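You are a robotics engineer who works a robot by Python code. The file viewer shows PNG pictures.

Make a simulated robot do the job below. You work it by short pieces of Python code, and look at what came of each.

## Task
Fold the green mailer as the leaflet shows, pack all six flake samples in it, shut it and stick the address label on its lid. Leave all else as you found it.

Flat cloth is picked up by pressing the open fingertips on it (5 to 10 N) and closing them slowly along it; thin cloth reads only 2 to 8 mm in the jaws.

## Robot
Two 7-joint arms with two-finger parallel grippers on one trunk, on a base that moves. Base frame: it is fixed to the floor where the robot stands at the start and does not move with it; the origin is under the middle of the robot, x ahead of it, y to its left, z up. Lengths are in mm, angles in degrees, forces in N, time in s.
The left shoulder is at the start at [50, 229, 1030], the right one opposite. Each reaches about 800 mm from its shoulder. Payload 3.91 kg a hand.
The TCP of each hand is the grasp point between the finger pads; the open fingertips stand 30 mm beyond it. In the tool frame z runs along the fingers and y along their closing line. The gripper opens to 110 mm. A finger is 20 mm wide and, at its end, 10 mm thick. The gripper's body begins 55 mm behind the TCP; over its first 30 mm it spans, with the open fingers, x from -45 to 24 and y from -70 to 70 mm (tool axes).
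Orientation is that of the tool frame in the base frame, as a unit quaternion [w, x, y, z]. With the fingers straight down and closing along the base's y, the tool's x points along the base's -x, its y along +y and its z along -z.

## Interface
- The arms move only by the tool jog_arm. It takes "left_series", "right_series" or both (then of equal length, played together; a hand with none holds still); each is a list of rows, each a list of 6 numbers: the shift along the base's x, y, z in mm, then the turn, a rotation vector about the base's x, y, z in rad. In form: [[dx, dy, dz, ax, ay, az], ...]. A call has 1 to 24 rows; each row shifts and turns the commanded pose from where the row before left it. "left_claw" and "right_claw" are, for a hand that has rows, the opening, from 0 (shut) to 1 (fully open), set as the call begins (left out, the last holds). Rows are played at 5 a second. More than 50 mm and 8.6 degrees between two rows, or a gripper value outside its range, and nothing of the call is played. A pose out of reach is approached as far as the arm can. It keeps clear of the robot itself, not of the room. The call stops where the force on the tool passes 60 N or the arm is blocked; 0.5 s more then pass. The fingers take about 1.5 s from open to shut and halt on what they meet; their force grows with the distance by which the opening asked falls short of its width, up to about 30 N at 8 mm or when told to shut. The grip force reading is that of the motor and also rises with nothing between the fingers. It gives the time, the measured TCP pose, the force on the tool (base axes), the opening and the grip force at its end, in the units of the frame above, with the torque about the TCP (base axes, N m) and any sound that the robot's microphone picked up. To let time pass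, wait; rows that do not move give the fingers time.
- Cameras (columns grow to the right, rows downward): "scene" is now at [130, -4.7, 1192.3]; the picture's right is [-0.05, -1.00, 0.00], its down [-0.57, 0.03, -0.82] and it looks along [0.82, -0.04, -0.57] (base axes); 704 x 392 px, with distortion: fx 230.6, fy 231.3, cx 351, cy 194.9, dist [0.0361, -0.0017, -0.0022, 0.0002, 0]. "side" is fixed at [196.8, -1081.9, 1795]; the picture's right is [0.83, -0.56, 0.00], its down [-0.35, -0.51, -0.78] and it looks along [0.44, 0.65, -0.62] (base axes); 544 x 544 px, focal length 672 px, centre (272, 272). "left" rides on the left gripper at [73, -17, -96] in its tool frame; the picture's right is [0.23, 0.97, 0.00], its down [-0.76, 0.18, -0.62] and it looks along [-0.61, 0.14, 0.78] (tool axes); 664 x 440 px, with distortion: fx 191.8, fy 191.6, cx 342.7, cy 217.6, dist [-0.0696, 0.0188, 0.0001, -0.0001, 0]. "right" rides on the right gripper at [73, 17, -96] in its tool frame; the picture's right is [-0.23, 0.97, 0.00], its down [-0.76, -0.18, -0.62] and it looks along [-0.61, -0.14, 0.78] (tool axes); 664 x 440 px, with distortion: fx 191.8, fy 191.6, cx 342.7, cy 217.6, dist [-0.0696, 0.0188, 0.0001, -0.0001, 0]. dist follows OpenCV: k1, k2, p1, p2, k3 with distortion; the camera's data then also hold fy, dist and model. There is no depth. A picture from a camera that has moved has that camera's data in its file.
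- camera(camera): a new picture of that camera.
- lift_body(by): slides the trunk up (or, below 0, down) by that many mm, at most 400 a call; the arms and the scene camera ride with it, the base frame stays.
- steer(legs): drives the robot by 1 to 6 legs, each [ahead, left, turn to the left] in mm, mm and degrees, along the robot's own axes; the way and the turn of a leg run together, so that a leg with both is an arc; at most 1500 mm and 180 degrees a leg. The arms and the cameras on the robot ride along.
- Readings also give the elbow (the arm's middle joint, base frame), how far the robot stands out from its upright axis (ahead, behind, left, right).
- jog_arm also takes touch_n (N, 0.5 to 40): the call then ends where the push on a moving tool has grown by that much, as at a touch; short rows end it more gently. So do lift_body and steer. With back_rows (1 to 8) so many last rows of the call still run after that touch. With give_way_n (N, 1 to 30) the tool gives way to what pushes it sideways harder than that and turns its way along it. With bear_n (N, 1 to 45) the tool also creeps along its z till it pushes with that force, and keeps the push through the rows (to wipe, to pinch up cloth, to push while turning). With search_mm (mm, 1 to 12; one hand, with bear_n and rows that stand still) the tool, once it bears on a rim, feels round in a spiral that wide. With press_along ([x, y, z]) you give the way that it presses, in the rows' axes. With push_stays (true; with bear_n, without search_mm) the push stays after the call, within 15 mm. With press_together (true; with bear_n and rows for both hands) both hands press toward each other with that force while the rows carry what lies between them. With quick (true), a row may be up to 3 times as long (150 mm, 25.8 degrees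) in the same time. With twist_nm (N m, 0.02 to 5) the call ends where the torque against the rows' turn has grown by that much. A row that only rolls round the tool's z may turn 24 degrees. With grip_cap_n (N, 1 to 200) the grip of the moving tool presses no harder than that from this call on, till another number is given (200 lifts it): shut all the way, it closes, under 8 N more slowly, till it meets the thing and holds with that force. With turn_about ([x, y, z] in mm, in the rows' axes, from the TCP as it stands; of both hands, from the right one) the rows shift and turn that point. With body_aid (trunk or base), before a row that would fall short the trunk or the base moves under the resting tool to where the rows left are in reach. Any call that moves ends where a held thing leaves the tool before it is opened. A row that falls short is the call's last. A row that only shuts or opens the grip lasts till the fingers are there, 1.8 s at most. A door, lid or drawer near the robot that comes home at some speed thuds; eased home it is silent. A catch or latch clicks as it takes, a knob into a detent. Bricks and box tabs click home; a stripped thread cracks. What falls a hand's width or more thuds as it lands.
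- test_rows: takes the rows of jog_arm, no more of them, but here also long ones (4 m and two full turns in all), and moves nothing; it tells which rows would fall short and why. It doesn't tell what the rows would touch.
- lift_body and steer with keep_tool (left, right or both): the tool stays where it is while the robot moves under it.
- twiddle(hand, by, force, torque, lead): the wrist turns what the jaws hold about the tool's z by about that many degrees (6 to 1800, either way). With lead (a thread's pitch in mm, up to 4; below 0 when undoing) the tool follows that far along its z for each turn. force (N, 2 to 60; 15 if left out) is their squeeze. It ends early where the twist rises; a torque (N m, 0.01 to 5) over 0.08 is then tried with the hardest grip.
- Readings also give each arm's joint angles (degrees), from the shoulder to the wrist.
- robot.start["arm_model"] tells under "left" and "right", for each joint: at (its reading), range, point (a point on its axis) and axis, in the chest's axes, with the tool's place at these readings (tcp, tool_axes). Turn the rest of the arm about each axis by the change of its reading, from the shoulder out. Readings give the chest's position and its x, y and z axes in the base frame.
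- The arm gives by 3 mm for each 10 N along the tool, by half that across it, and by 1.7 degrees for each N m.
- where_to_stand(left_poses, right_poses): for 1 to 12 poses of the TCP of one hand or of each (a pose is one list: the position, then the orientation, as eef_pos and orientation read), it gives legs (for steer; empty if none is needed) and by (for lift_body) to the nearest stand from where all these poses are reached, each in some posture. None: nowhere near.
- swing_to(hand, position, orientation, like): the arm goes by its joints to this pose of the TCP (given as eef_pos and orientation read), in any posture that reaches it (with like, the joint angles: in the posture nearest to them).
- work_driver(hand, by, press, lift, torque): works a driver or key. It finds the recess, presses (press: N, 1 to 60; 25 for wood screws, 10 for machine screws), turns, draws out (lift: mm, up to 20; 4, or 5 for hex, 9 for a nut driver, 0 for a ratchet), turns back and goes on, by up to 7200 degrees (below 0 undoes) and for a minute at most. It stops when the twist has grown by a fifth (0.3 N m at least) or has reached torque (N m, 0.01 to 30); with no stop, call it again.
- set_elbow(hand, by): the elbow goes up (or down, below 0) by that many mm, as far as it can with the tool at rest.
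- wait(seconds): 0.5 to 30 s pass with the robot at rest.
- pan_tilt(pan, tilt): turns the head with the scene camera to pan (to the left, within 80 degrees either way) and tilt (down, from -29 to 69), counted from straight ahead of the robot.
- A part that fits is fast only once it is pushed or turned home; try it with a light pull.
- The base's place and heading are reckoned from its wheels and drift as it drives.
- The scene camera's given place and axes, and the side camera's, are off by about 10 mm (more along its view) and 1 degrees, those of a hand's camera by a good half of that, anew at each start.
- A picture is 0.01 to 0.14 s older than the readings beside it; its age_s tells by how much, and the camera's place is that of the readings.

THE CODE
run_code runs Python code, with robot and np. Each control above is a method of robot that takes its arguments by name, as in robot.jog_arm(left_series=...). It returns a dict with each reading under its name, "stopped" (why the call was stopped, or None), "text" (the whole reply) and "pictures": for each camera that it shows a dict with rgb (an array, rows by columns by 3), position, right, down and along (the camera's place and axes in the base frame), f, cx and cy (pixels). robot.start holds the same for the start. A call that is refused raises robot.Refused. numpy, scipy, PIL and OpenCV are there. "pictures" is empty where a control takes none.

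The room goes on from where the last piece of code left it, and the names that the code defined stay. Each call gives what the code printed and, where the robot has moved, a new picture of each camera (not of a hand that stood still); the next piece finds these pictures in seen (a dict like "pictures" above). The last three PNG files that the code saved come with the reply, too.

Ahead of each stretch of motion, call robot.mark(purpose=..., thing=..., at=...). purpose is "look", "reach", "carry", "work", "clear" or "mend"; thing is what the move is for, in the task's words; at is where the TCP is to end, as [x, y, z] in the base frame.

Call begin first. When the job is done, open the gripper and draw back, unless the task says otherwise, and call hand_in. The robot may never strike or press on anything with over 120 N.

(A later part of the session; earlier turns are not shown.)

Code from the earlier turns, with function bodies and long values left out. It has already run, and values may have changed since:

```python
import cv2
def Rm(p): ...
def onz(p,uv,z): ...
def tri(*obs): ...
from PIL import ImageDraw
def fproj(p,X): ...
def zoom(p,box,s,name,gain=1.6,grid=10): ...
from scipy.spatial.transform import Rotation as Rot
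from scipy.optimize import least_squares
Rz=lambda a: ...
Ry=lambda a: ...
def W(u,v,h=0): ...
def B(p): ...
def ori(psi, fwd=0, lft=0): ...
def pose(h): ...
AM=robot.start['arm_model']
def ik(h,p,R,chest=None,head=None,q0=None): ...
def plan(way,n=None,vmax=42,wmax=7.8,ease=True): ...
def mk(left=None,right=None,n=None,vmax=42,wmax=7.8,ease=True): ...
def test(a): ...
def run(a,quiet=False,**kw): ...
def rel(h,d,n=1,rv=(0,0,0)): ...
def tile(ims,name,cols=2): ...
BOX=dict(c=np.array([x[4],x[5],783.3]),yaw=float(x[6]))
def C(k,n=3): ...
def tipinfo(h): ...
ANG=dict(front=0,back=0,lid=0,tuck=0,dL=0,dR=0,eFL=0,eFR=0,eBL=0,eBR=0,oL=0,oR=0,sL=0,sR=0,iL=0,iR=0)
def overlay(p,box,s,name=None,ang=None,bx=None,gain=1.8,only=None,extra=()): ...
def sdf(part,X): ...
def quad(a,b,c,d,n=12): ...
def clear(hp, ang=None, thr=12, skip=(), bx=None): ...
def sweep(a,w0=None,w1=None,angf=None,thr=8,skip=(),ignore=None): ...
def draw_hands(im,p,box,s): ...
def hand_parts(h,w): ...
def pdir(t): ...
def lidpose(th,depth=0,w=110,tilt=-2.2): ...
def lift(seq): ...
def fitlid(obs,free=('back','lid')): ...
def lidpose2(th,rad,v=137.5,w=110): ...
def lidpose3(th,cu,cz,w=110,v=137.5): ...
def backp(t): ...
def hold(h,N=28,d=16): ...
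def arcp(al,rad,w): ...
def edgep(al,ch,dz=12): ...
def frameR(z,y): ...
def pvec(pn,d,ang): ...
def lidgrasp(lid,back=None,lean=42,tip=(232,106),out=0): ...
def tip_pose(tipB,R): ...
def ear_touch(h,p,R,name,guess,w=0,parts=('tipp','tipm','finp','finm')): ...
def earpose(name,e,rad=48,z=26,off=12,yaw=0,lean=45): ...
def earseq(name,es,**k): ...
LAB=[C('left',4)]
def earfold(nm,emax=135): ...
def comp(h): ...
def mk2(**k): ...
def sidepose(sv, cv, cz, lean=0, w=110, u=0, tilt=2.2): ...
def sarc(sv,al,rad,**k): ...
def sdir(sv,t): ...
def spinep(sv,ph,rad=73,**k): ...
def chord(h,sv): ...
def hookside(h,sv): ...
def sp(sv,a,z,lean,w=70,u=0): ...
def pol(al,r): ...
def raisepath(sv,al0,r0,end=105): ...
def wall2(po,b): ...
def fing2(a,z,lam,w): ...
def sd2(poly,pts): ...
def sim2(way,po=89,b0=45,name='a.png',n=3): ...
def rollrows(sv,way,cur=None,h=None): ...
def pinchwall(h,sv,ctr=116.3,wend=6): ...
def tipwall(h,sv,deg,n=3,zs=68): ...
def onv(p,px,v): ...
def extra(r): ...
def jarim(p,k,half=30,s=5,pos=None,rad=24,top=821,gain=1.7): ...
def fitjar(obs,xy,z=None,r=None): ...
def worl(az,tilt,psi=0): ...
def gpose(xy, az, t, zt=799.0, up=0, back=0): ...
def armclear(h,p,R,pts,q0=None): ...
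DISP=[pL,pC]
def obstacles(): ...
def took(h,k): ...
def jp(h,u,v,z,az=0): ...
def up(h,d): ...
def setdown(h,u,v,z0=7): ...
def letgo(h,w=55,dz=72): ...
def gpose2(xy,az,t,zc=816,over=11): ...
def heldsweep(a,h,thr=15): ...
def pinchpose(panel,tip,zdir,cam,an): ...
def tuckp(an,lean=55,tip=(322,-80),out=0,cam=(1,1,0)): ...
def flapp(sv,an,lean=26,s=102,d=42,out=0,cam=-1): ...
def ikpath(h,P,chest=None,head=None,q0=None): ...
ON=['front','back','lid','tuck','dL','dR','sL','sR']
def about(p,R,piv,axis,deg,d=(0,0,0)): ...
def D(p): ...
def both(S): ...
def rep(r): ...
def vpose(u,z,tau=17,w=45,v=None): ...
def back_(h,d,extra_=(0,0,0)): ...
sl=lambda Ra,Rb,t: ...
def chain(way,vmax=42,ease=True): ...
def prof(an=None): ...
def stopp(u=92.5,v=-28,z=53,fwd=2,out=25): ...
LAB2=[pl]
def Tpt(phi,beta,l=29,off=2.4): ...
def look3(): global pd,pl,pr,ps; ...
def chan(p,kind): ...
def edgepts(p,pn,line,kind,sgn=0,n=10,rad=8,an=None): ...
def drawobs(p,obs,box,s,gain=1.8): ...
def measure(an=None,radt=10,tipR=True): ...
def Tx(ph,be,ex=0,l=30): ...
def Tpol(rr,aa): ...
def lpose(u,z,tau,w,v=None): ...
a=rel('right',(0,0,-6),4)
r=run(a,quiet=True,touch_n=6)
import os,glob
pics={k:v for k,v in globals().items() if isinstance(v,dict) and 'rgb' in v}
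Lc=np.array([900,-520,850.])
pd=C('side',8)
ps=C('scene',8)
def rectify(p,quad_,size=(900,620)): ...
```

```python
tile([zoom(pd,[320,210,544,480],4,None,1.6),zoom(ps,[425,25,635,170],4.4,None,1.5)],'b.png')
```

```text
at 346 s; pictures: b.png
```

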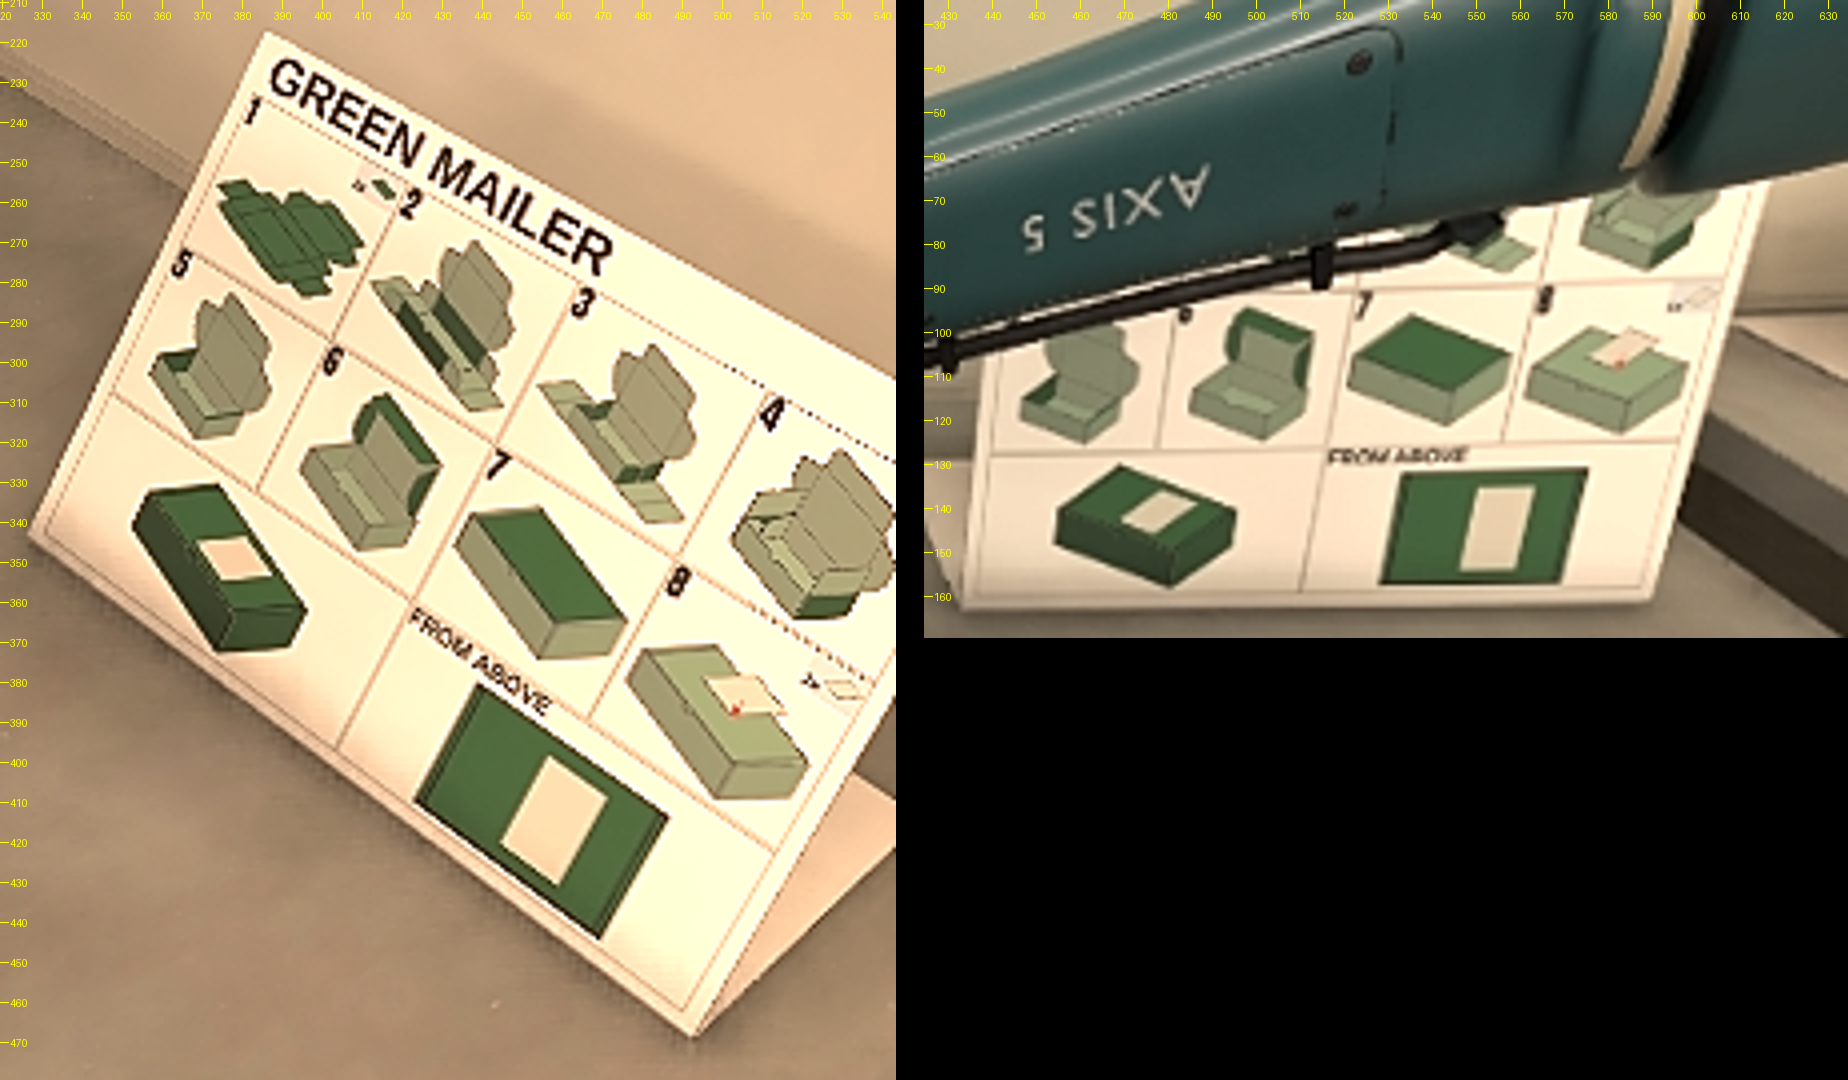

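```python
M_=cv2.getPerspectiveTransform(np.float32([(478,684),(670,817),(600,940),(413,801)]),np.float32([(80,123),(80,-123),(-80,-123),(-80,123)]))
lab_=cv2.perspectiveTransform(np.float32([[(549,756),(608,797),(557,885),(500,841)]]),M_)[0];print('side',lab_.round(1).tolist(),lab_.mean(0))
M_=cv2.getPerspectiveTransform(np.float32([(1402,472),(1589,467),(1561,584),(1379,585)]),np.float32([(80,123),(80,-123),(-80,-123),(-80,123)]))
lab_=cv2.perspectiveTransform(np.float32([[(1477,487),(1536,485),(1517,570),(1459,571)]]),M_)[0];print('scene',lab_.round(1).tolist(),lab_.mean(0))
S_={'FL':(239.0,122.0),'FR':(263.3,126.5),'BR':(280.9,108.6)};L_={'FL':(250.1,56.2),'FR':(285.6,76.4),'BR':(316.4,60.1),'BL':(286.2,43.2)}
for k_ in L_:
    print(k_,'scene z857',onz(ps,S_[k_],857) if k_ in S_ else None,'left z857',onz(LAB2[0],L_[k_],857),'tri',tri((ps,S_[k_]),(LAB2[0],L_[k_])) if k_ in S_ else None)
for nm,s_,l_ in[('dispFRbottom',(280.2,142.8),(299.8,108.8)),('dispFLbottom',(247.7,138),(256.4,86.3)),('dispBRbottom',(293.8,126.5),(322.5,94))]:
    print(nm,onz(ps,s_,780.5),onz(LAB2[0],l_,780.5))
tile([zoom(LAB[1],[180,0,520,300],2.8,None,1.2),zoom(LAB[0],[180,0,520,300],2.8,None,1.2)],'b.png')
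print(len(DISP),[p['position'].round() for p in DISP])
```

```text
side [[58.099998474121094, 16.799999237060547], [58.400001525878906, -58.29999923706055], [-58.5, -57.099998474121094], [-56.599998474121094, 18.0]] [  0.4 -20.2]
scene [[56.599998474121094, 17.299999237060547], [57.400001525878906, -60.0], [-59.900001525878906, -60.70000076293945], [-60.70000076293945, 16.799999237060547]] [ -1.7 -21.6]
FL scene z857 [905.1 272.8 857. ] left z857 [900. 271. 857.] tri (array([947.9, 303.6, 833. ]), [0.6, 0.6])
FR scene z857 [889.6 192.3 857. ] left z857 [888.1 192.9 857. ] tri (array([904.3, 200.9, 848.6]), [0.0, 0.0])
BR scene z857 [1007.5  182.   857. ] left z857 [1008.3  182.7  857. ] tri (array([1008.8,  182.7,  856.6]), [0.2, 0.2])
BL scene z857 None left z857 [1019.8  261.   857. ] tri None
dispFRbottom [929.5 174.7 780.5] [931.7 176.  780.5]
dispFLbottom [943.2 290.3 780.5] [940.3 289.  780.5]
dispBRbottom [1037.3  163.3  780.5] [1034.3  161.2  780.5]
2 [array([731., 245., 970.]), array([ 379.,  -92., 1199.])]
at 346 s; pictures: b.png
```

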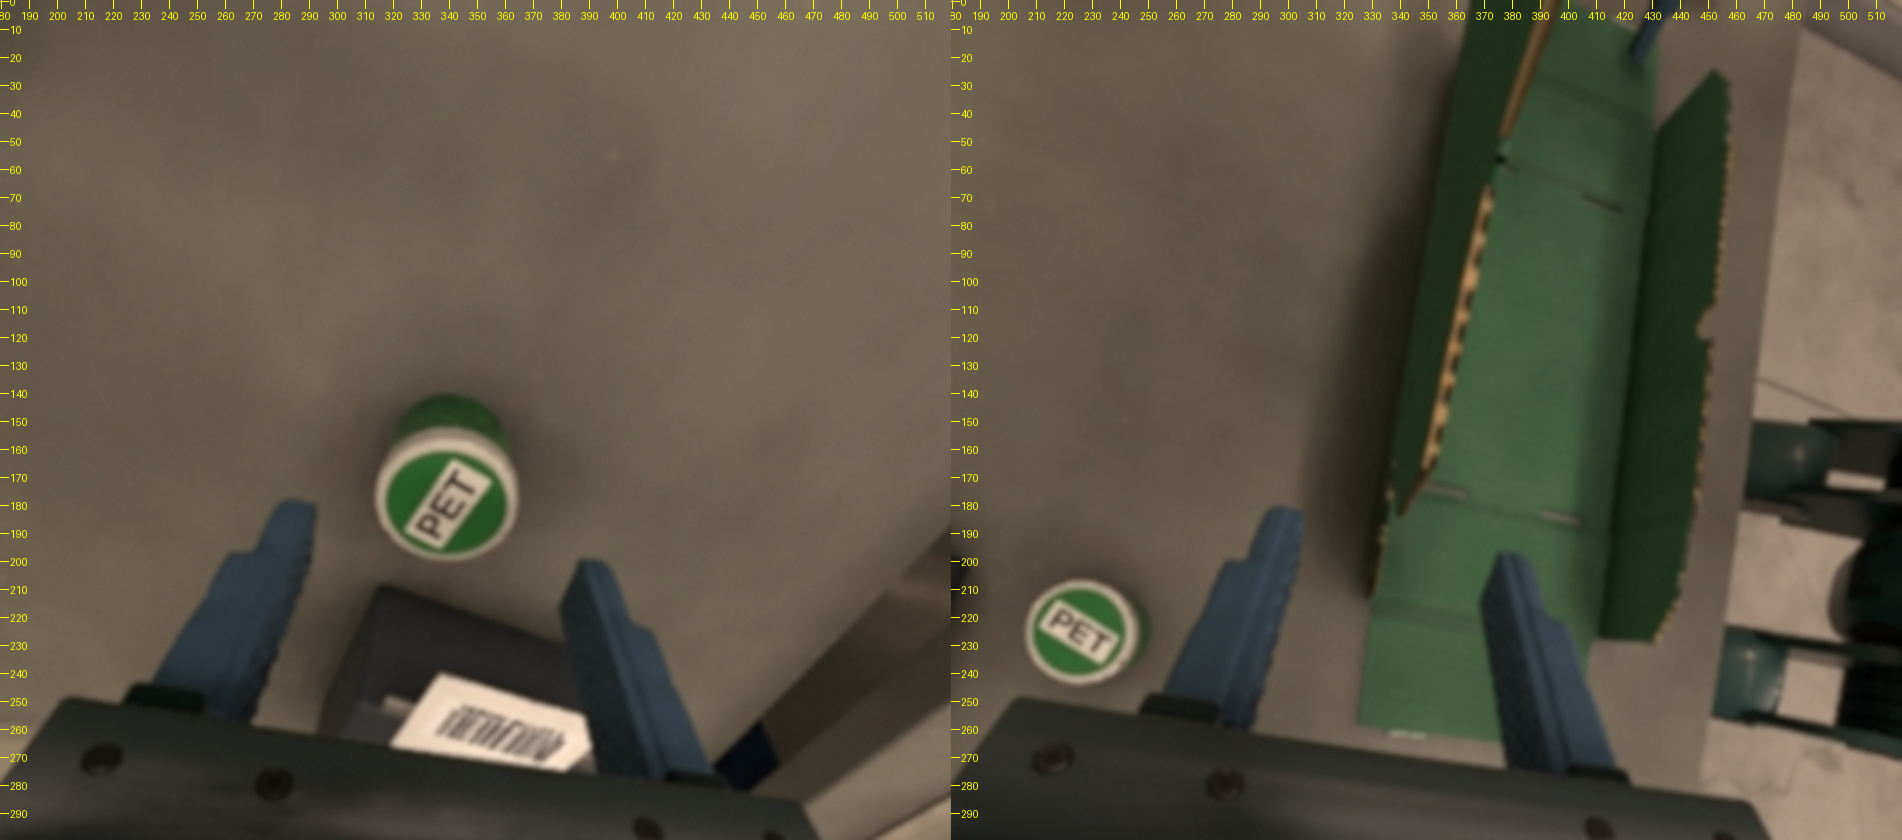

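```python
print(AM['left']['range'])
def labR(head,pitch,yaw,side):
    # label frame: X along the label (to its far end), pitched down by pitch; hand yawed by yaw in the label's plane
    Rl=Rz(head)*Ry(pitch);z=Rz(yaw).apply([1,0,0]);y=np.array([0,0,-1.]) if side=='R' else np.array([0,0,1.])
    return Rl*Rot.from_matrix(np.array([np.cross(y,z),y,z]).T)
LF=np.array([896,232.5,856.]);LH=-5.6
for side in 'RL':
  for yaw in(0,-15,-25):
    Rg=labR(LH,3,yaw,side);tg=LF+Rz(LH).apply([16,0,0]);pg=tg-Rg.apply([0,0,30])
    Rpre=Rg;ppre=pg-Rg.apply([0,0,70])+[0,0,15]
    Rp=labR(BOX['yaw'],10,yaw,side);tp_=W(-42,-20,86);pp=tp_-Rp.apply([0,0,30])
    w_=[pose('left'),(pose('left')[0]+[0,20,50],None)]
    w_[1]=(w_[1][0],w_[0][1]);w_+=[(ppre,Rpre),(pg,Rg),(pg-Rg.apply([0,0,60])+[0,0,30],Rg),(pp+[0,0,25],Rp),(pp,Rp)]
    P_=plan(w_,40)
    o=ikpath('left',P_)
    print(side,yaw,'rot',round(np.degrees((Rg*pose('left')[1].inv()).magnitude())),'maxerr',max(e for q,e in o));print('   ',[o[i][0] for i in(8,16,20,26,33,40)])
```

```text
[[-66.0, 170.0], [-23.0, 147.0], [-147.0, 147.0], [2.0, 144.0], [-164.0, 164.0], [-115.0, 115.0], [-172.0, 172.0]]
R 0 rot 139 maxerr 96.2
    [[107, 21, -112, 72, -83, 60, 28], [110, 37, -126, 95, -144, 43, 34], [30, 19, -8, 95, -162, 47, -70], [41, 35, -32, 73, -135, 11, -89], [10, -21, 5, 117, -162, 44, -125], [-19, -21, -22, 119, -162, 13, -133]]
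R -15 rot 146 maxerr 57.3
    [[106, 24, -110, 74, -84, 56, 25], [103, 46, -118, 93, -144, 30, 22], [71, 56, -82, 87, -162, 12, -9], [67, 46, -79, 58, -162, -20, -30], [18, 23, -18, 116, -162, 40, -76], [-14, -21, -19, 124, -162, 33, -126]]
R -25 rot 151 maxerr 29.8
    [[105, 26, -109, 75, -84, 53, 21], [100, 49, -114, 89, -135, 19, 7], [82, 56, -99, 78, -156, -6, -8], [74, 40, -93, 40, -161, -41, -22], [36, 50, -45, 111, -162, 21, -45], [-10, -21, -17, 126, -162, 45, -123]]
L 0 rot 93 maxerr 98.4
    [[97, 36, -102, 78, -68, 40, 54], [66, 55, -74, 89, -133, 12, 113], [38, 44, -36, 83, -159, 11, 123], [31, 38, -25, 94, -162, 23, 117], [4, -21, 0, 120, -162, 41, 55], [-19, -21, -22, 119, -162, 13, 47]]
L -15 rot 84 maxerr 0.0
    [[94, 37, -97, 73, -61, 45, 43], [62, 54, -66, 75, -40, 19, 18], [52, 42, -47, 59, -33, 21, 2], [54, 57, -63, 89, -30, -2, 12], [61, 49, -81, 122, -14, -52, -2], [56, 24, -87, 125, -21, -85, -6]]
L -25 rot 78 maxerr 0.0
    [[91, 37, -94, 68, -57, 49, 36], [61, 49, -62, 60, -28, 37, 3], [63, 34, -55, 34, -23, 43, -8], [53, 56, -59, 83, -22, 13, 4], [60, 54, -79, 120, -13, -36, -2], [55, 32, -85, 127, -19, -69, -6]]
at 346 s; pictures: none, as the robot has not moved
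```

```python
ANG['lid']=91.5
LF=np.array([896,232.5,856.]);LH=-5.6;YW=-15
Rg=labR(LH,3,YW,'L');tg=LF+Rz(LH).apply([18,0,0]);pg=tg-Rg.apply([0,0,30])
ppre=pg-Rg.apply([0,0,60])+[0,0,4]
p0_,R0_=pose('left')
def tp2(tipW,R): return np.array(tipW)-R.apply([0,0,30]),R
wl=[tp2(W(97,-18,85),R0_),tp2(W(112,50,135),sl(R0_,Rg,.2)),tp2(W(140,190,135),sl(R0_,Rg,.68)),tp2(ppre+Rg.apply([0,0,15])+[0,0,18],Rg),(ppre,Rg)]
pr0,Rr0=pose('right')
wr=[(pr0+[0,0,30],Rr0),tip_pose((-45,-24,135),ori(-90,0))]
a=mk(left=wl,right=wr);test(a);sweep(a,w1={'left':30},thr=25)
print(B(ppre+Rg.apply([0,0,30])),B(tg));print(ikpath('left',plan([pose('left')]+wl,14)))
```

```text
14 rows: every row is in reach
clearance: [(0.8, 'l', 'finm', 'back', 'row0'), (0.8, 'l', 'finm', 'lid', 'row0'), (1.4, 'r', 'tipp', 'lid', 'row0'), (1.9, 'l', 'tipm', 'back', 'row0'), (1.9, 'l', 'tipm', 'lid', 'row0'), (2.4, 'l', 'tipp', 'back', 'row0'), (2.4, 'l', 'tipp', 'lid', 'row0'), (9.2, 'l', 'finp', 'back', 'row0'), (9.2, 'l', 'finp', 'lid', 'row0'), (11.8, 'r', 'tipm', 'front', 'row2'), (20.7, 'r', 'tipm', 'lid', 'row1'), (20.7, 'r', 'tipm', 'tuck', 'row1'), (21.3, 'r', 'finm', 'front', 'row0'), (23.1, 'l', 'body', 'table', 'row14')]
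[195.3 305.6  79.7] [247.5 276.2  72.7]
[([95, 7, -102, 48, -61, 68, 37], 0.0), ([96, 7, -101, 46, -60, 70, 36], 0.0), ([99, 13, -100, 52, -59, 68, 39], 0.0), ([100, 22, -98, 61, -60, 62, 42], 0.0), ([100, 29, -97, 67, -60, 56, 44], 0.0), ([98, 36, -97, 73, -61, 49, 46], 0.0), ([96, 42, -96, 78, -61, 41, 47], 0.0), ([93, 47, -95, 81, -61, 34, 47], 0.0), ([90, 51, -93, 84, -59, 28, 46], 0.0), ([85, 55, -89, 85, -56, 22, 43], 0.0), ([74, 57, -79, 83, -49, 18, 33], 0.0), ([62, 56, -66, 79, -42, 17, 22], 0.0), ([51, 53, -51, 74, -36, 18, 12], 0.0), ([47, 49, -45, 69, -34, 19, 6], 0.0), ([47, 47, -44, 66, -34, 20, 4], 0.0)]
at 346 s; pictures: scene, side
```

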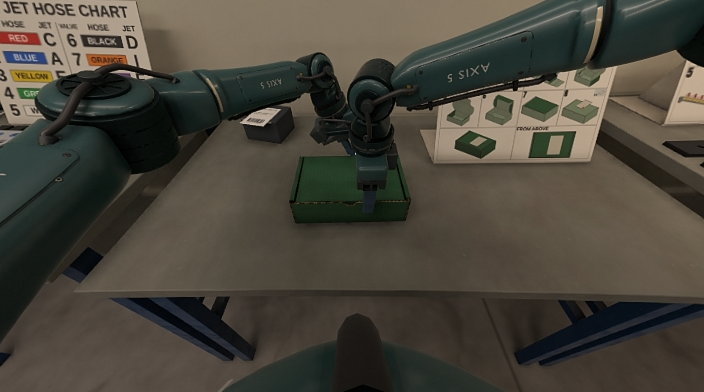

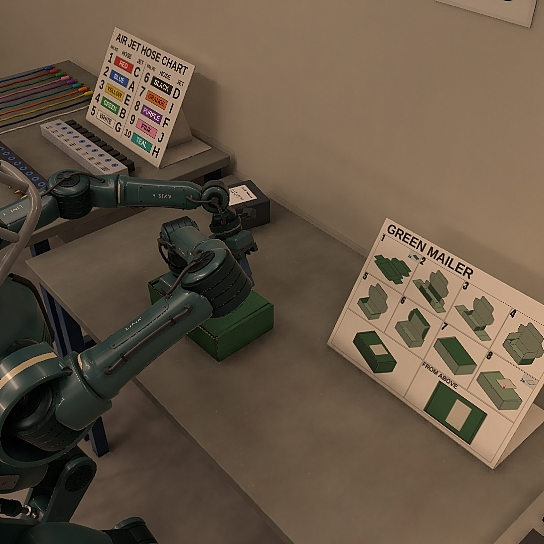

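```python
print('table left edge',onz(ps,(78,292),780.5),onz(ps,(218,118),780.5),' next bench edge',onz(ps,(55,275),790),onz(ps,(218,103),790))
ppre=pg-Rg.apply([0,0,72])+[0,0,18]
wl=[tp2(W(97,-18,85),R0_),tp2(W(112,50,135),sl(R0_,Rg,.2)),tp2(W(140,190,135),sl(R0_,Rg,.68)),(ppre,Rg)]
a=mk(left=wl,right=wr);test(a);sweep(a,w1={'left':30},thr=25,ignore=lambda h,n,o:o in('back','lid') and n[:3] in('tip','fin'))
q_=None
for p_,R_ in plan([pose('left')]+wl,6):
    q_,e_,el_=ik('left',p_,R_,q0=q_);print(el_.round(),(p_-R_.apply([0,0,190])).round(),(p_+R_.apply([95,-20,-110])).round())
```

```text
table left edge [429.  348.8 780.5] [1060.   458.7  780.5]  next bench edge [448.7 404.1 790. ] [1161.  511.  790.]
14 rows: every row is in reach
clearance: [(11.8, 'r', 'tipm', 'front', 'row2'), (20.7, 'r', 'tipm', 'tuck', 'row1'), (21.3, 'r', 'finm', 'front', 'row0'), (23.5, 'r', 'tipp', 'in_green', 'row0'), (23.7, 'r', 'tipp', 'in_brown', 'row0'), (24.7, 'l', 'tipm', 'in_blue', 'row0')]
[ 517.  136. 1058.] [ 782.   -4. 1037.] [881.  -3. 959.]
[ 509.  161. 1076.] [ 779.   29. 1074.] [ 880.   32. 1000.]
[ 458.  262. 1075.] [ 730.  132. 1079.] [ 840.  144. 1021.]
[ 404.  320. 1045.] [ 682.  208. 1034.] [797. 234. 990.]
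[359. 346. 994.] [649. 273. 972.] [763. 315. 939.]
[342. 336. 928.] [642. 317. 913.] [752. 372. 886.]
[341. 324. 900.] [641. 333. 889.] [748. 394. 863.]
at 346 s; pictures: scene, side
```

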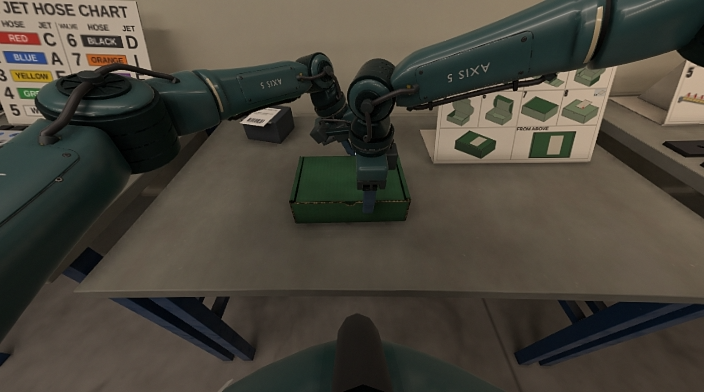

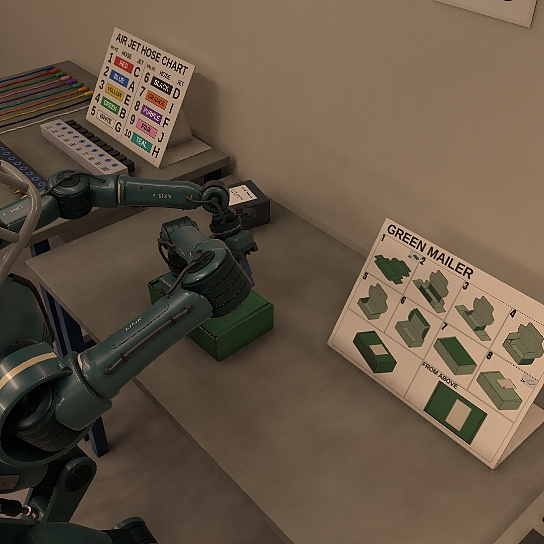

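```python
robot.mark(purpose='reach',thing='address label',at=[float(x) for x in pg])
r=run(a,quiet=True,left_claw=30/110);rep(r);print(tipinfo('right'),tipinfo('left'),pose('left')[0],r['left_elbow'])
pl=C('left',5);pr=C('right',3);ps=C('scene',5);pd=C('side',3);LAB2.append(pl)
tile([zoom(pl,[200,60,480,280],3.3,None,1.5),overlay(pr,[150,0,560,300],2.3,None,gain=1.5,only=ON),zoom(ps,[170,85,430,235],3.6,None,1.8),zoom(pd,[100,160,300,370],3.5,None,1.8)],'a.png')
```

```text
349.8 None
   left F [-0.3  0.3  1. ] T [0.0, 0.0, 0.01] w 30.2 q [47, 50, -46, 71, -33, 19, 6]
   right F [ 0.5  0.9 -0.5] T [0.0, 0.01, 0.0] w 63.8 q [119, 12, -111, 82, -60, 81, -28]
[array([-76.5, -24. , 135.4]), array([-12.7, -24.2, 135.2])] [array([185. , 311.4,  77.4]), array([186.6, 311. , 107.5])] [819.6 266.4 877.3] [340.8, 326.8, 901.8]
at 350 s; pictures: scene, right, left, side, a.png
```

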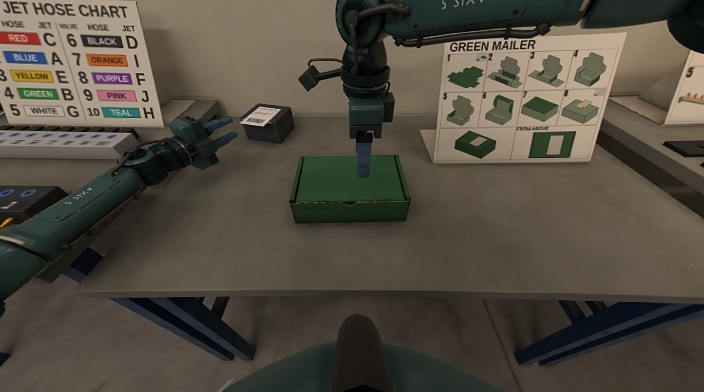

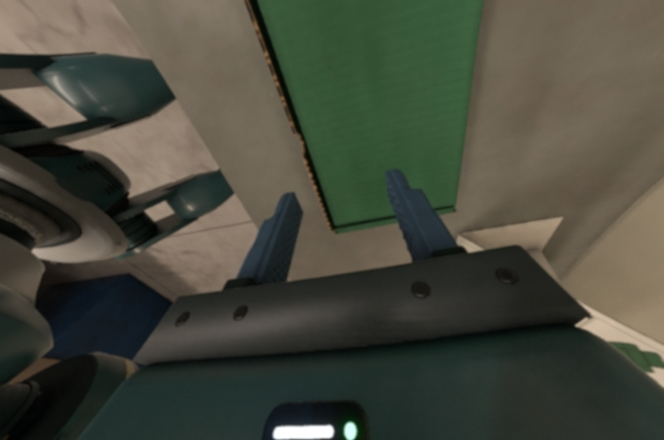

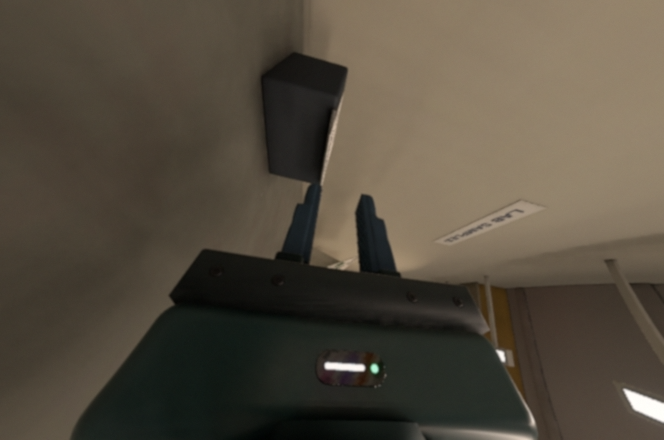

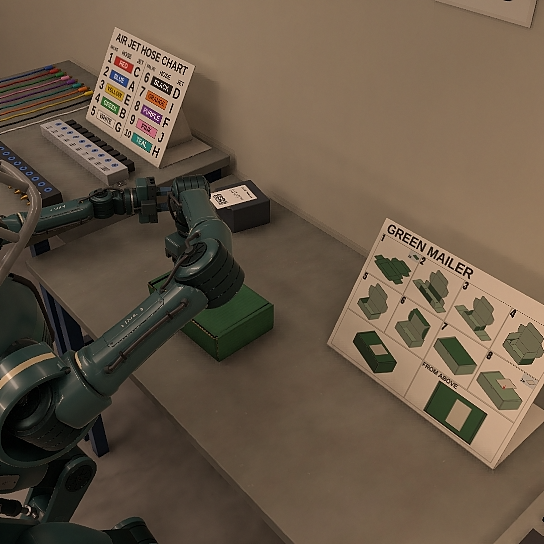

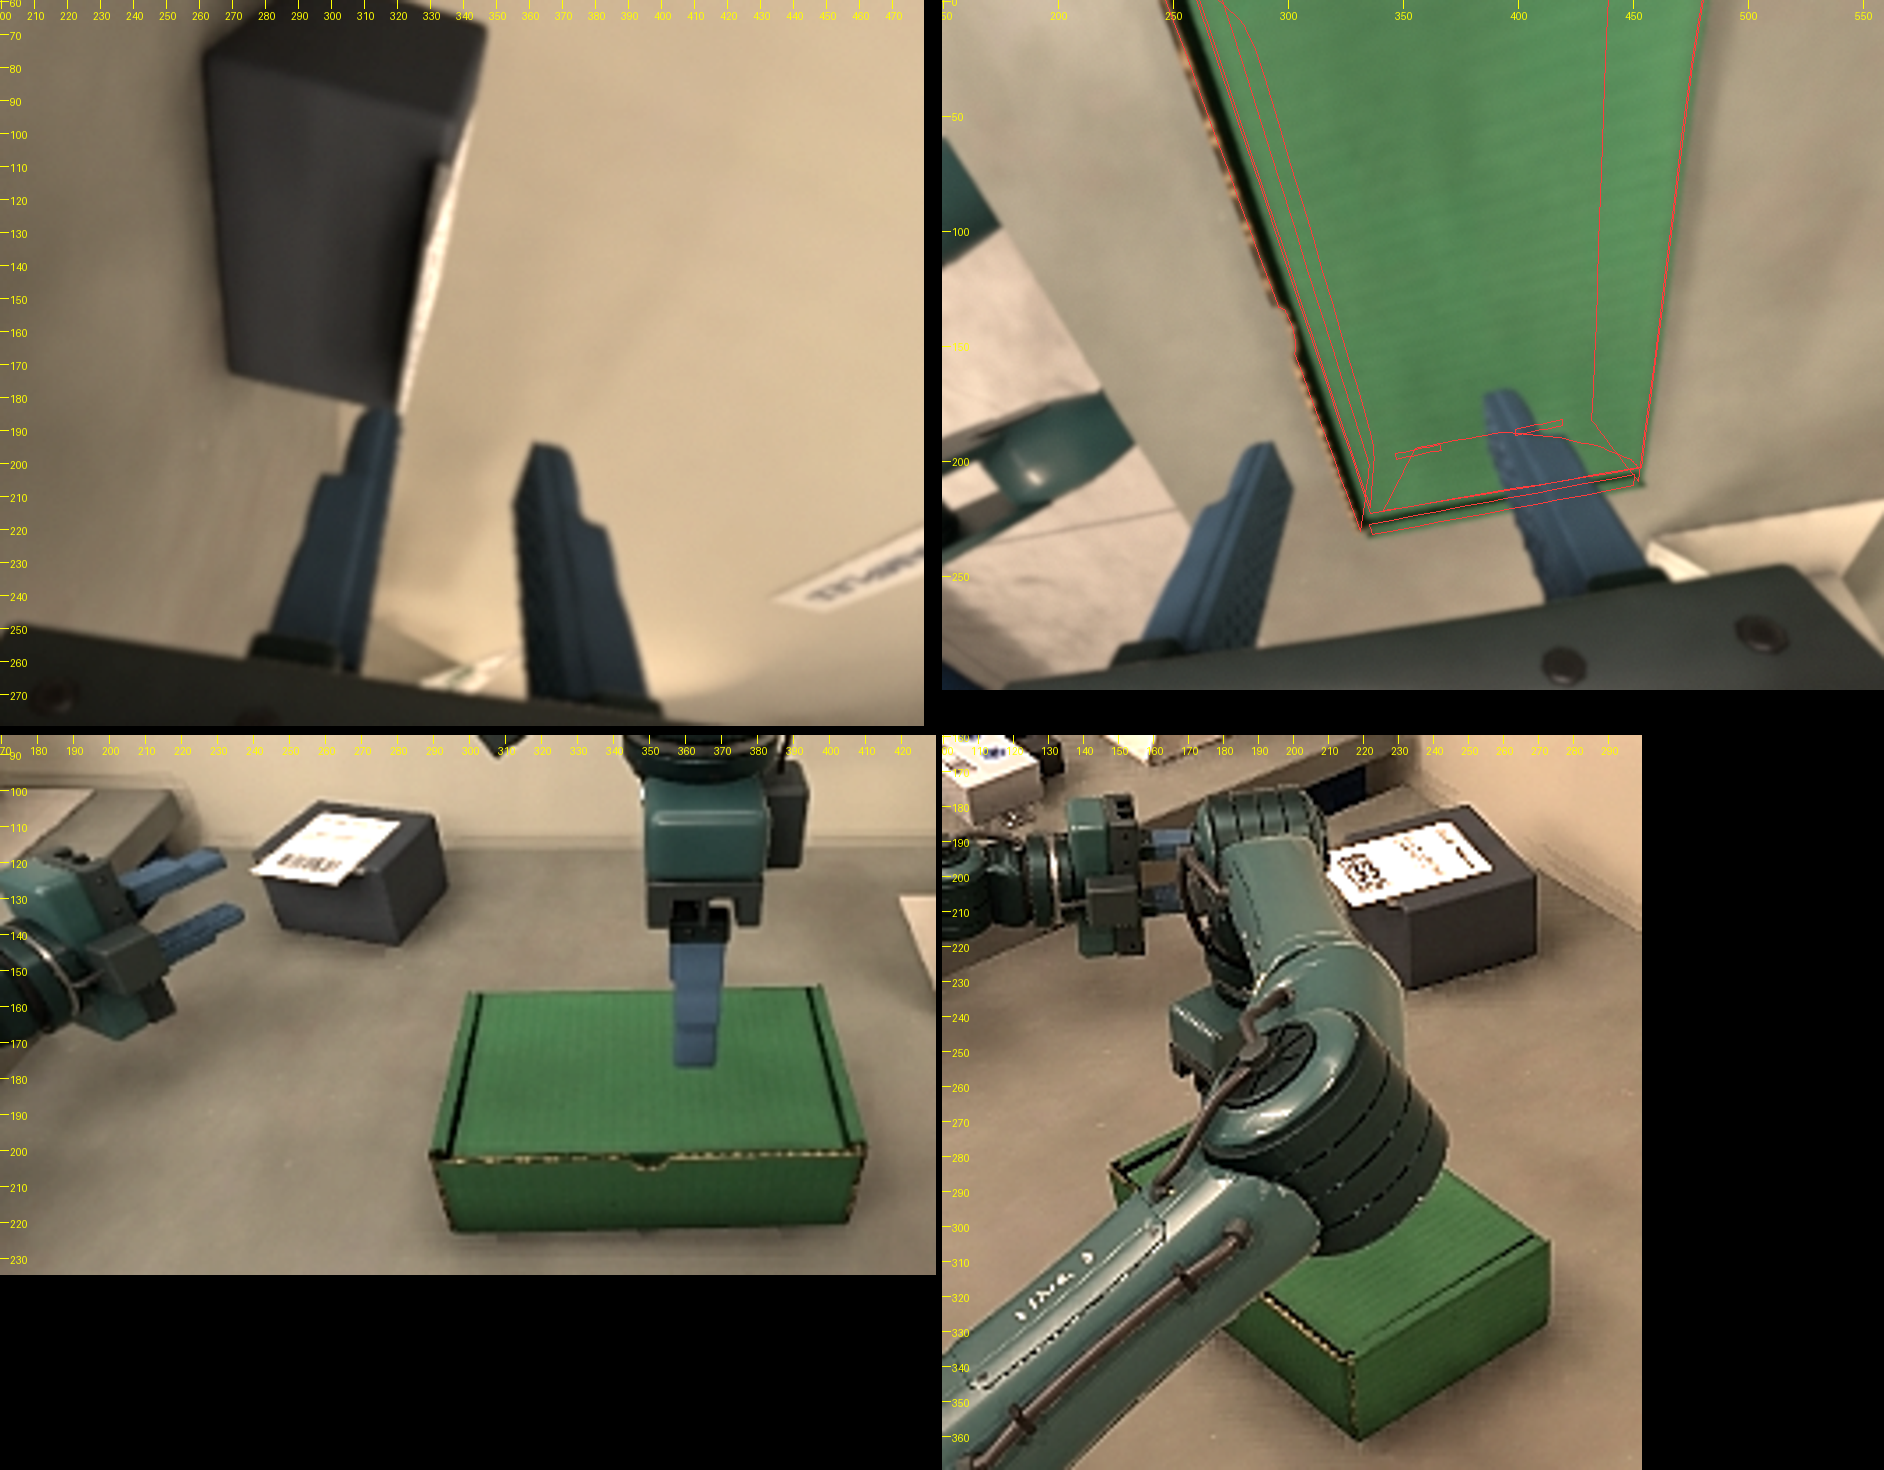

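```python
def drawW(p,box,s,polys,gain=1.5,cols=('red','cyan','lime','yellow')):
    box=np.array(box);im=zoom(p,box,s,None,gain);d=ImageDraw.Draw(im)
    for poly,c_ in zip(polys,cols):
        X=np.array(list(poly)+[poly[0]],float);X=np.concatenate([np.linspace(a_,b_,10) for a_,b_ in zip(X[:-1],X[1:])])
        uv=(fproj(p,X)+.5-box[:2])*s;d.line([tuple(q) for q in uv],fill=c_)
    return im
LQ=[(901,271,856),(891,194,856),(1007,182,856),(1018,260,856)]
DQ=[(931,175,780.5),(942,290,780.5),(942,290,855),(931,175,855)]
tile([zoom(pl,[250,45,370,205],6,None,1.6),drawW(pl,[250,45,370,205],6,[LQ,DQ]),zoom(ps,[230,95,305,150],10,None,1.3),drawW(ps,[230,95,305,150],10,[LQ,DQ],1.3)],'a.png')
print(pl['position'])
```

```text
[748.5 382.3 864.6]
at 350 s; pictures: a.png
```

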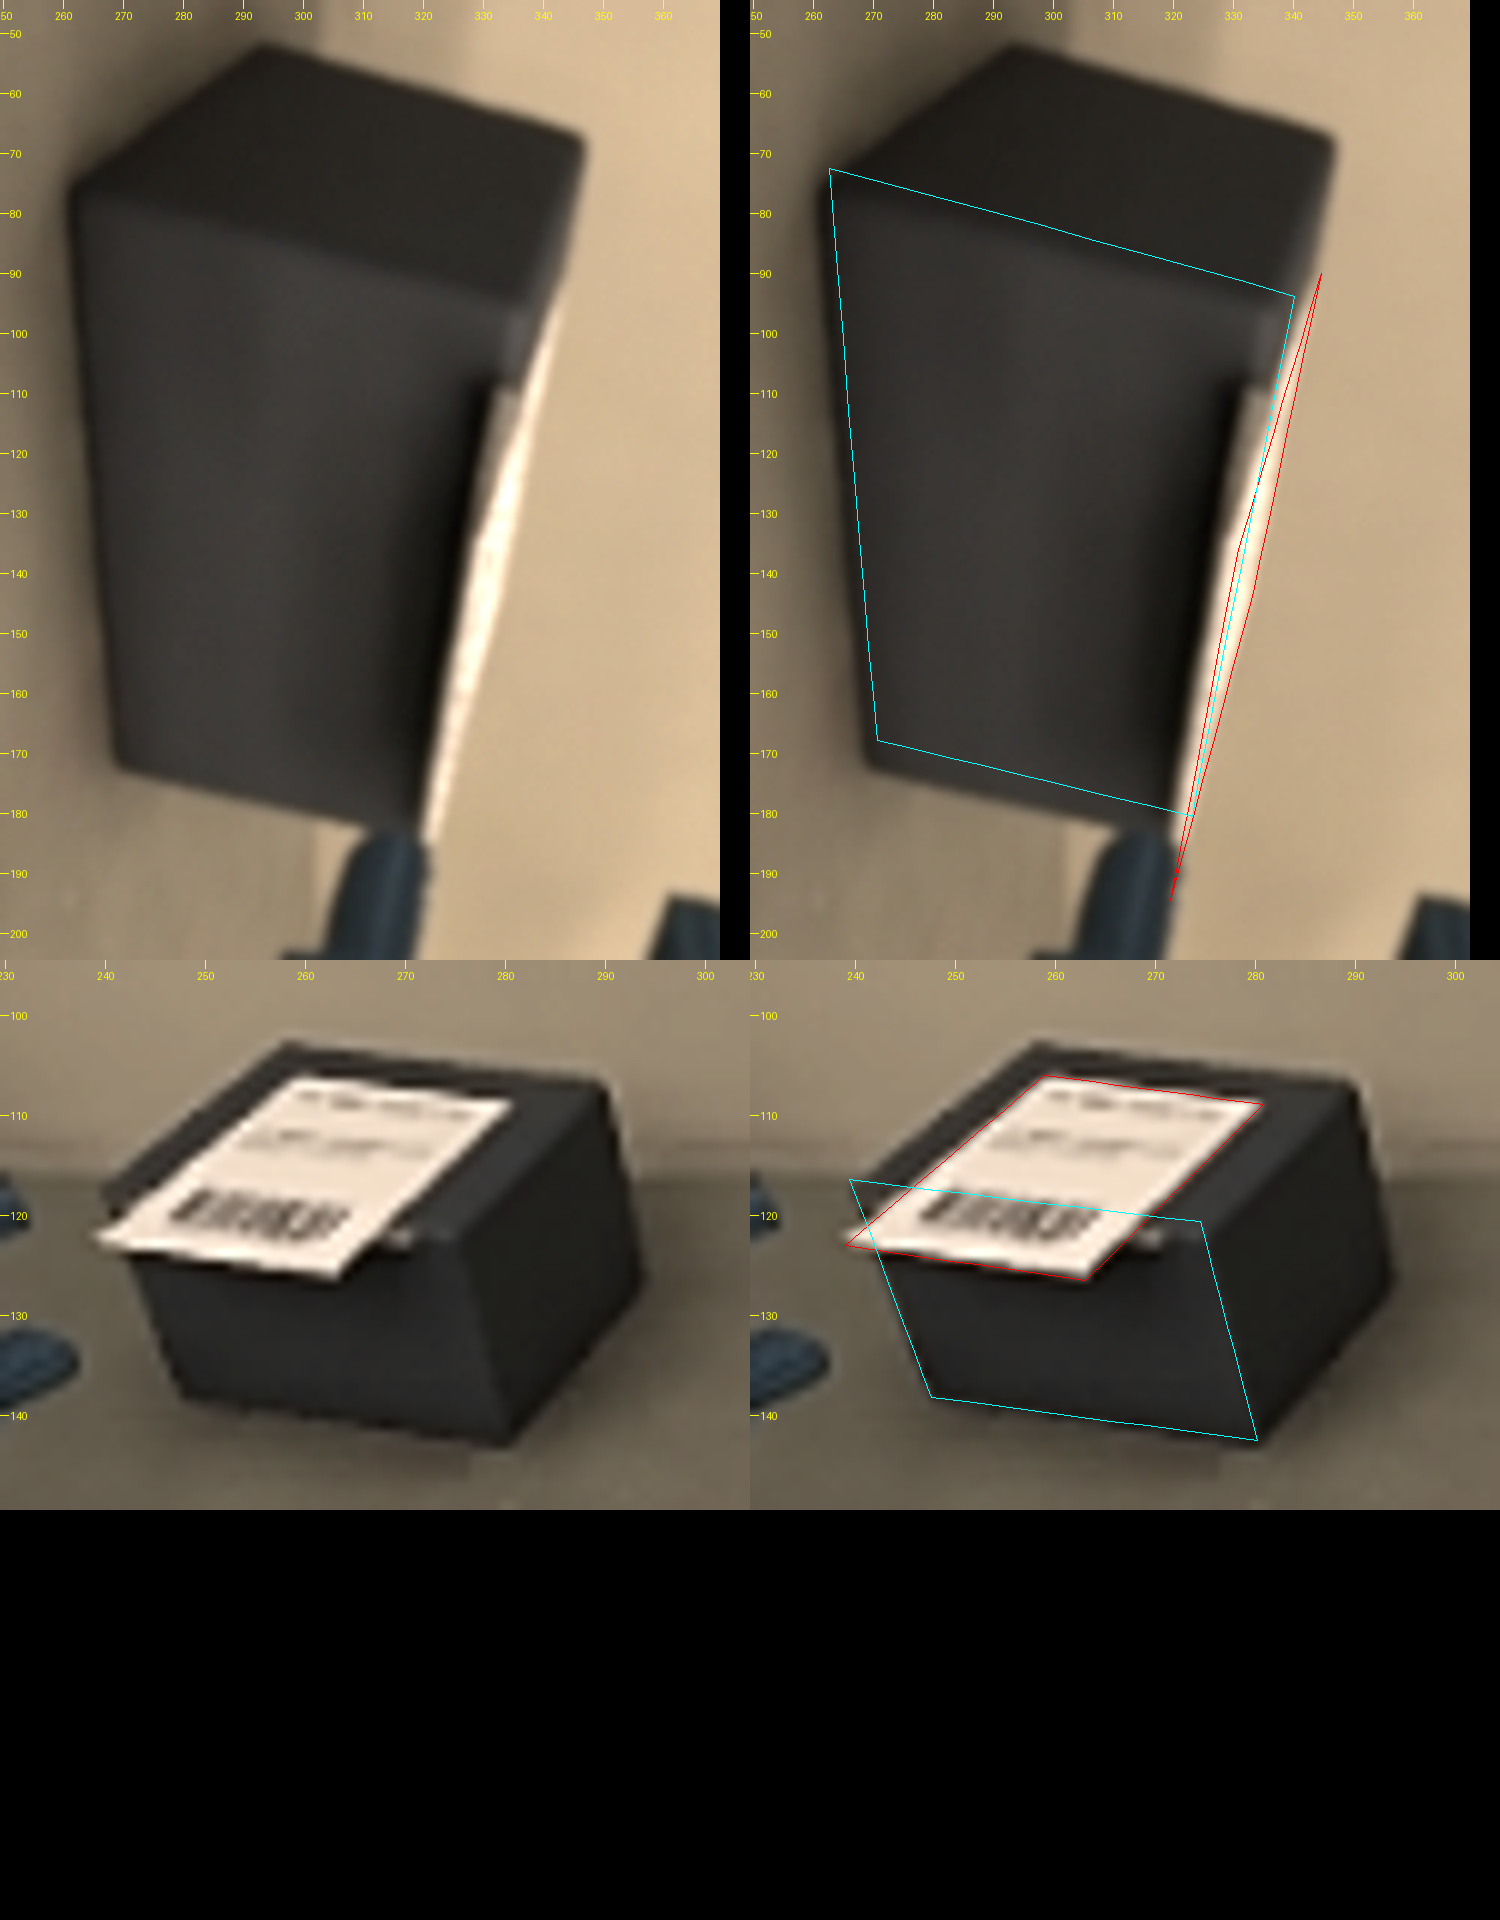

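```python
O_=[(ps,(-1,1),(238.6,122.1)),(ps,(-1,-1),(263.0,126.4)),(ps,(1,-1),(281.0,108.7)),(ps,(1,1),(258.6,106.0)),
    (LAB2[0],(-1,1),(250.1,56.2)),(LAB2[0],(-1,-1),(285.6,76.4)),(LAB2[0],(1,-1),(316.4,60.1)),(LAB2[0],(1,1),(286.2,43.2)),
    (pl,(-1,1),(329.0,134.5)),(pl,(1,1),(343.3,92))]
def lc(x,s): return np.array(x[:3])+Rz(x[3]).apply([s[0]*x[4]/2,s[1]*x[5]/2,0])
s_=least_squares(lambda x:np.r_[np.concatenate([fproj(p,lc(x,s))[0]-px for p,s,px in O_]),0.15*(x[4]-115),0.15*(x[5]-76)],[954,227,855,-5.6,115,76],loss='soft_l1')
LX=s_.x;print(LX.round(1).tolist(),s_.fun.round(1));print([lc(LX,s).round(1).tolist() for s in((-1,1),(-1,-1),(1,-1),(1,1))])
toL=lambda X:Rz(-LX[3]).apply(np.array(X)-lc(LX,(-1,0))).round(1)
print('plate R end',toL(onz(ps,(270,123),852.5)),toL(onz(LAB2[0],(298,75.5),852.5)))
print('disp',toL((931,175,780)),toL((942,290,780)))
for xx in(24,28,32,36):
  for yy in(42,46,50): print(xx,yy,fproj(pl,lc(LX,(-1,0))+Rz(LX[3]).apply([xx,yy,-2]))[0].round(1),end=' | ')
```

```text
[954.5, 227.1, 855.5, -6.5, 115.5, 77.3] [ 0.2  1.  -0.1 -0.  -0.1  0.4  0.5  0.4  0.   0.5  0.  -0.5 -0.1  1.
  0.   1.6  1.7  0.2  0.8 -0.6  0.1  0.2]
[[901.6, 272.1, 855.5], [892.8, 195.2, 855.5], [1007.5, 182.1, 855.5], [1016.3, 259.0, 855.5]]
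plate R end [ 28.3 -45.3  -3. ] [ 28.3 -47.6  -3. ]
disp [ 40.3 -54.4 -75.5] [ 38.2  61.1 -75.5]
24 42 [333. 119.] | 24 46 [333.8 115. ] | 24 50 [334.5 110.9] | 28 42 [333.6 117.3] | 28 46 [334.3 113.3] | 28 50 [335.1 109.2] | 32 42 [334.1 115.5] | 32 46 [334.9 111.6] | 32 50 [335.7 107.6] | 36 42 [334.7 113.9] | 36 46 [335.4 110. ] | 36 50 [336.2 106. ] |
at 350 s; pictures: none, as the robot has not moved
```

```python
LH=float(LX[3]);LF=lc(LX,(-1,0));LF[2]=854.7
Rg=labR(LH,2,YW,'L');tg=LF+Rz(LH).apply([19,0,0]);pg=tg-Rg.apply([0,0,30])
a=mk(left=[(pg-Rg.apply([0,0,36])+[0,0,-.5],Rg),(pg,Rg)],vmax=16);test(a)
robot.mark(purpose='reach',thing='address label',at=[float(x) for x in pg])
r=run(a,quiet=True,left_claw=24/110);rep(r);p_,R_=pose('left');print(toL(p_+R_.apply([0,0,30])),p_+R_.apply([0,0,30]),np.degrees((R_*Rg.inv()).as_rotvec()))
pl=C('left',5);ps=C('scene',5);pd=C('side',3);LAB2.append(pl)
LQ=[lc(LX,s)-[0,0,.8] for s in((-1,1),(-1,-1),(1,-1),(1,1))]
tile([zoom(pl,[250,60,410,260],4.5,None,1.8),drawW(pl,[250,60,410,260],4.5,[LQ],1.8),zoom(ps,[205,90,305,170],8,None,1.4),zoom(pd,[140,160,280,250],6,None,1.6)],'a.png')
```

```text
7 rows: every row is in reach
352.1 None
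   left F [ 0.3  0.4 -0.9] T [-0.02, 0.0, 0.0] w 24.1 q [55, 34, -44, 46, -35, 28, -4]
   right F [-0.2  0.6  0.4] T [-0.02, 0.01, 0.0] w 63.8 q [119, 12, -111, 82, -60, 81, -28]
[17.3 -0.7 -1.1] [914.2 231.  854.4] [ 0.3  0.1 -0.2]
at 352 s; pictures: scene, left, side, a.png
```

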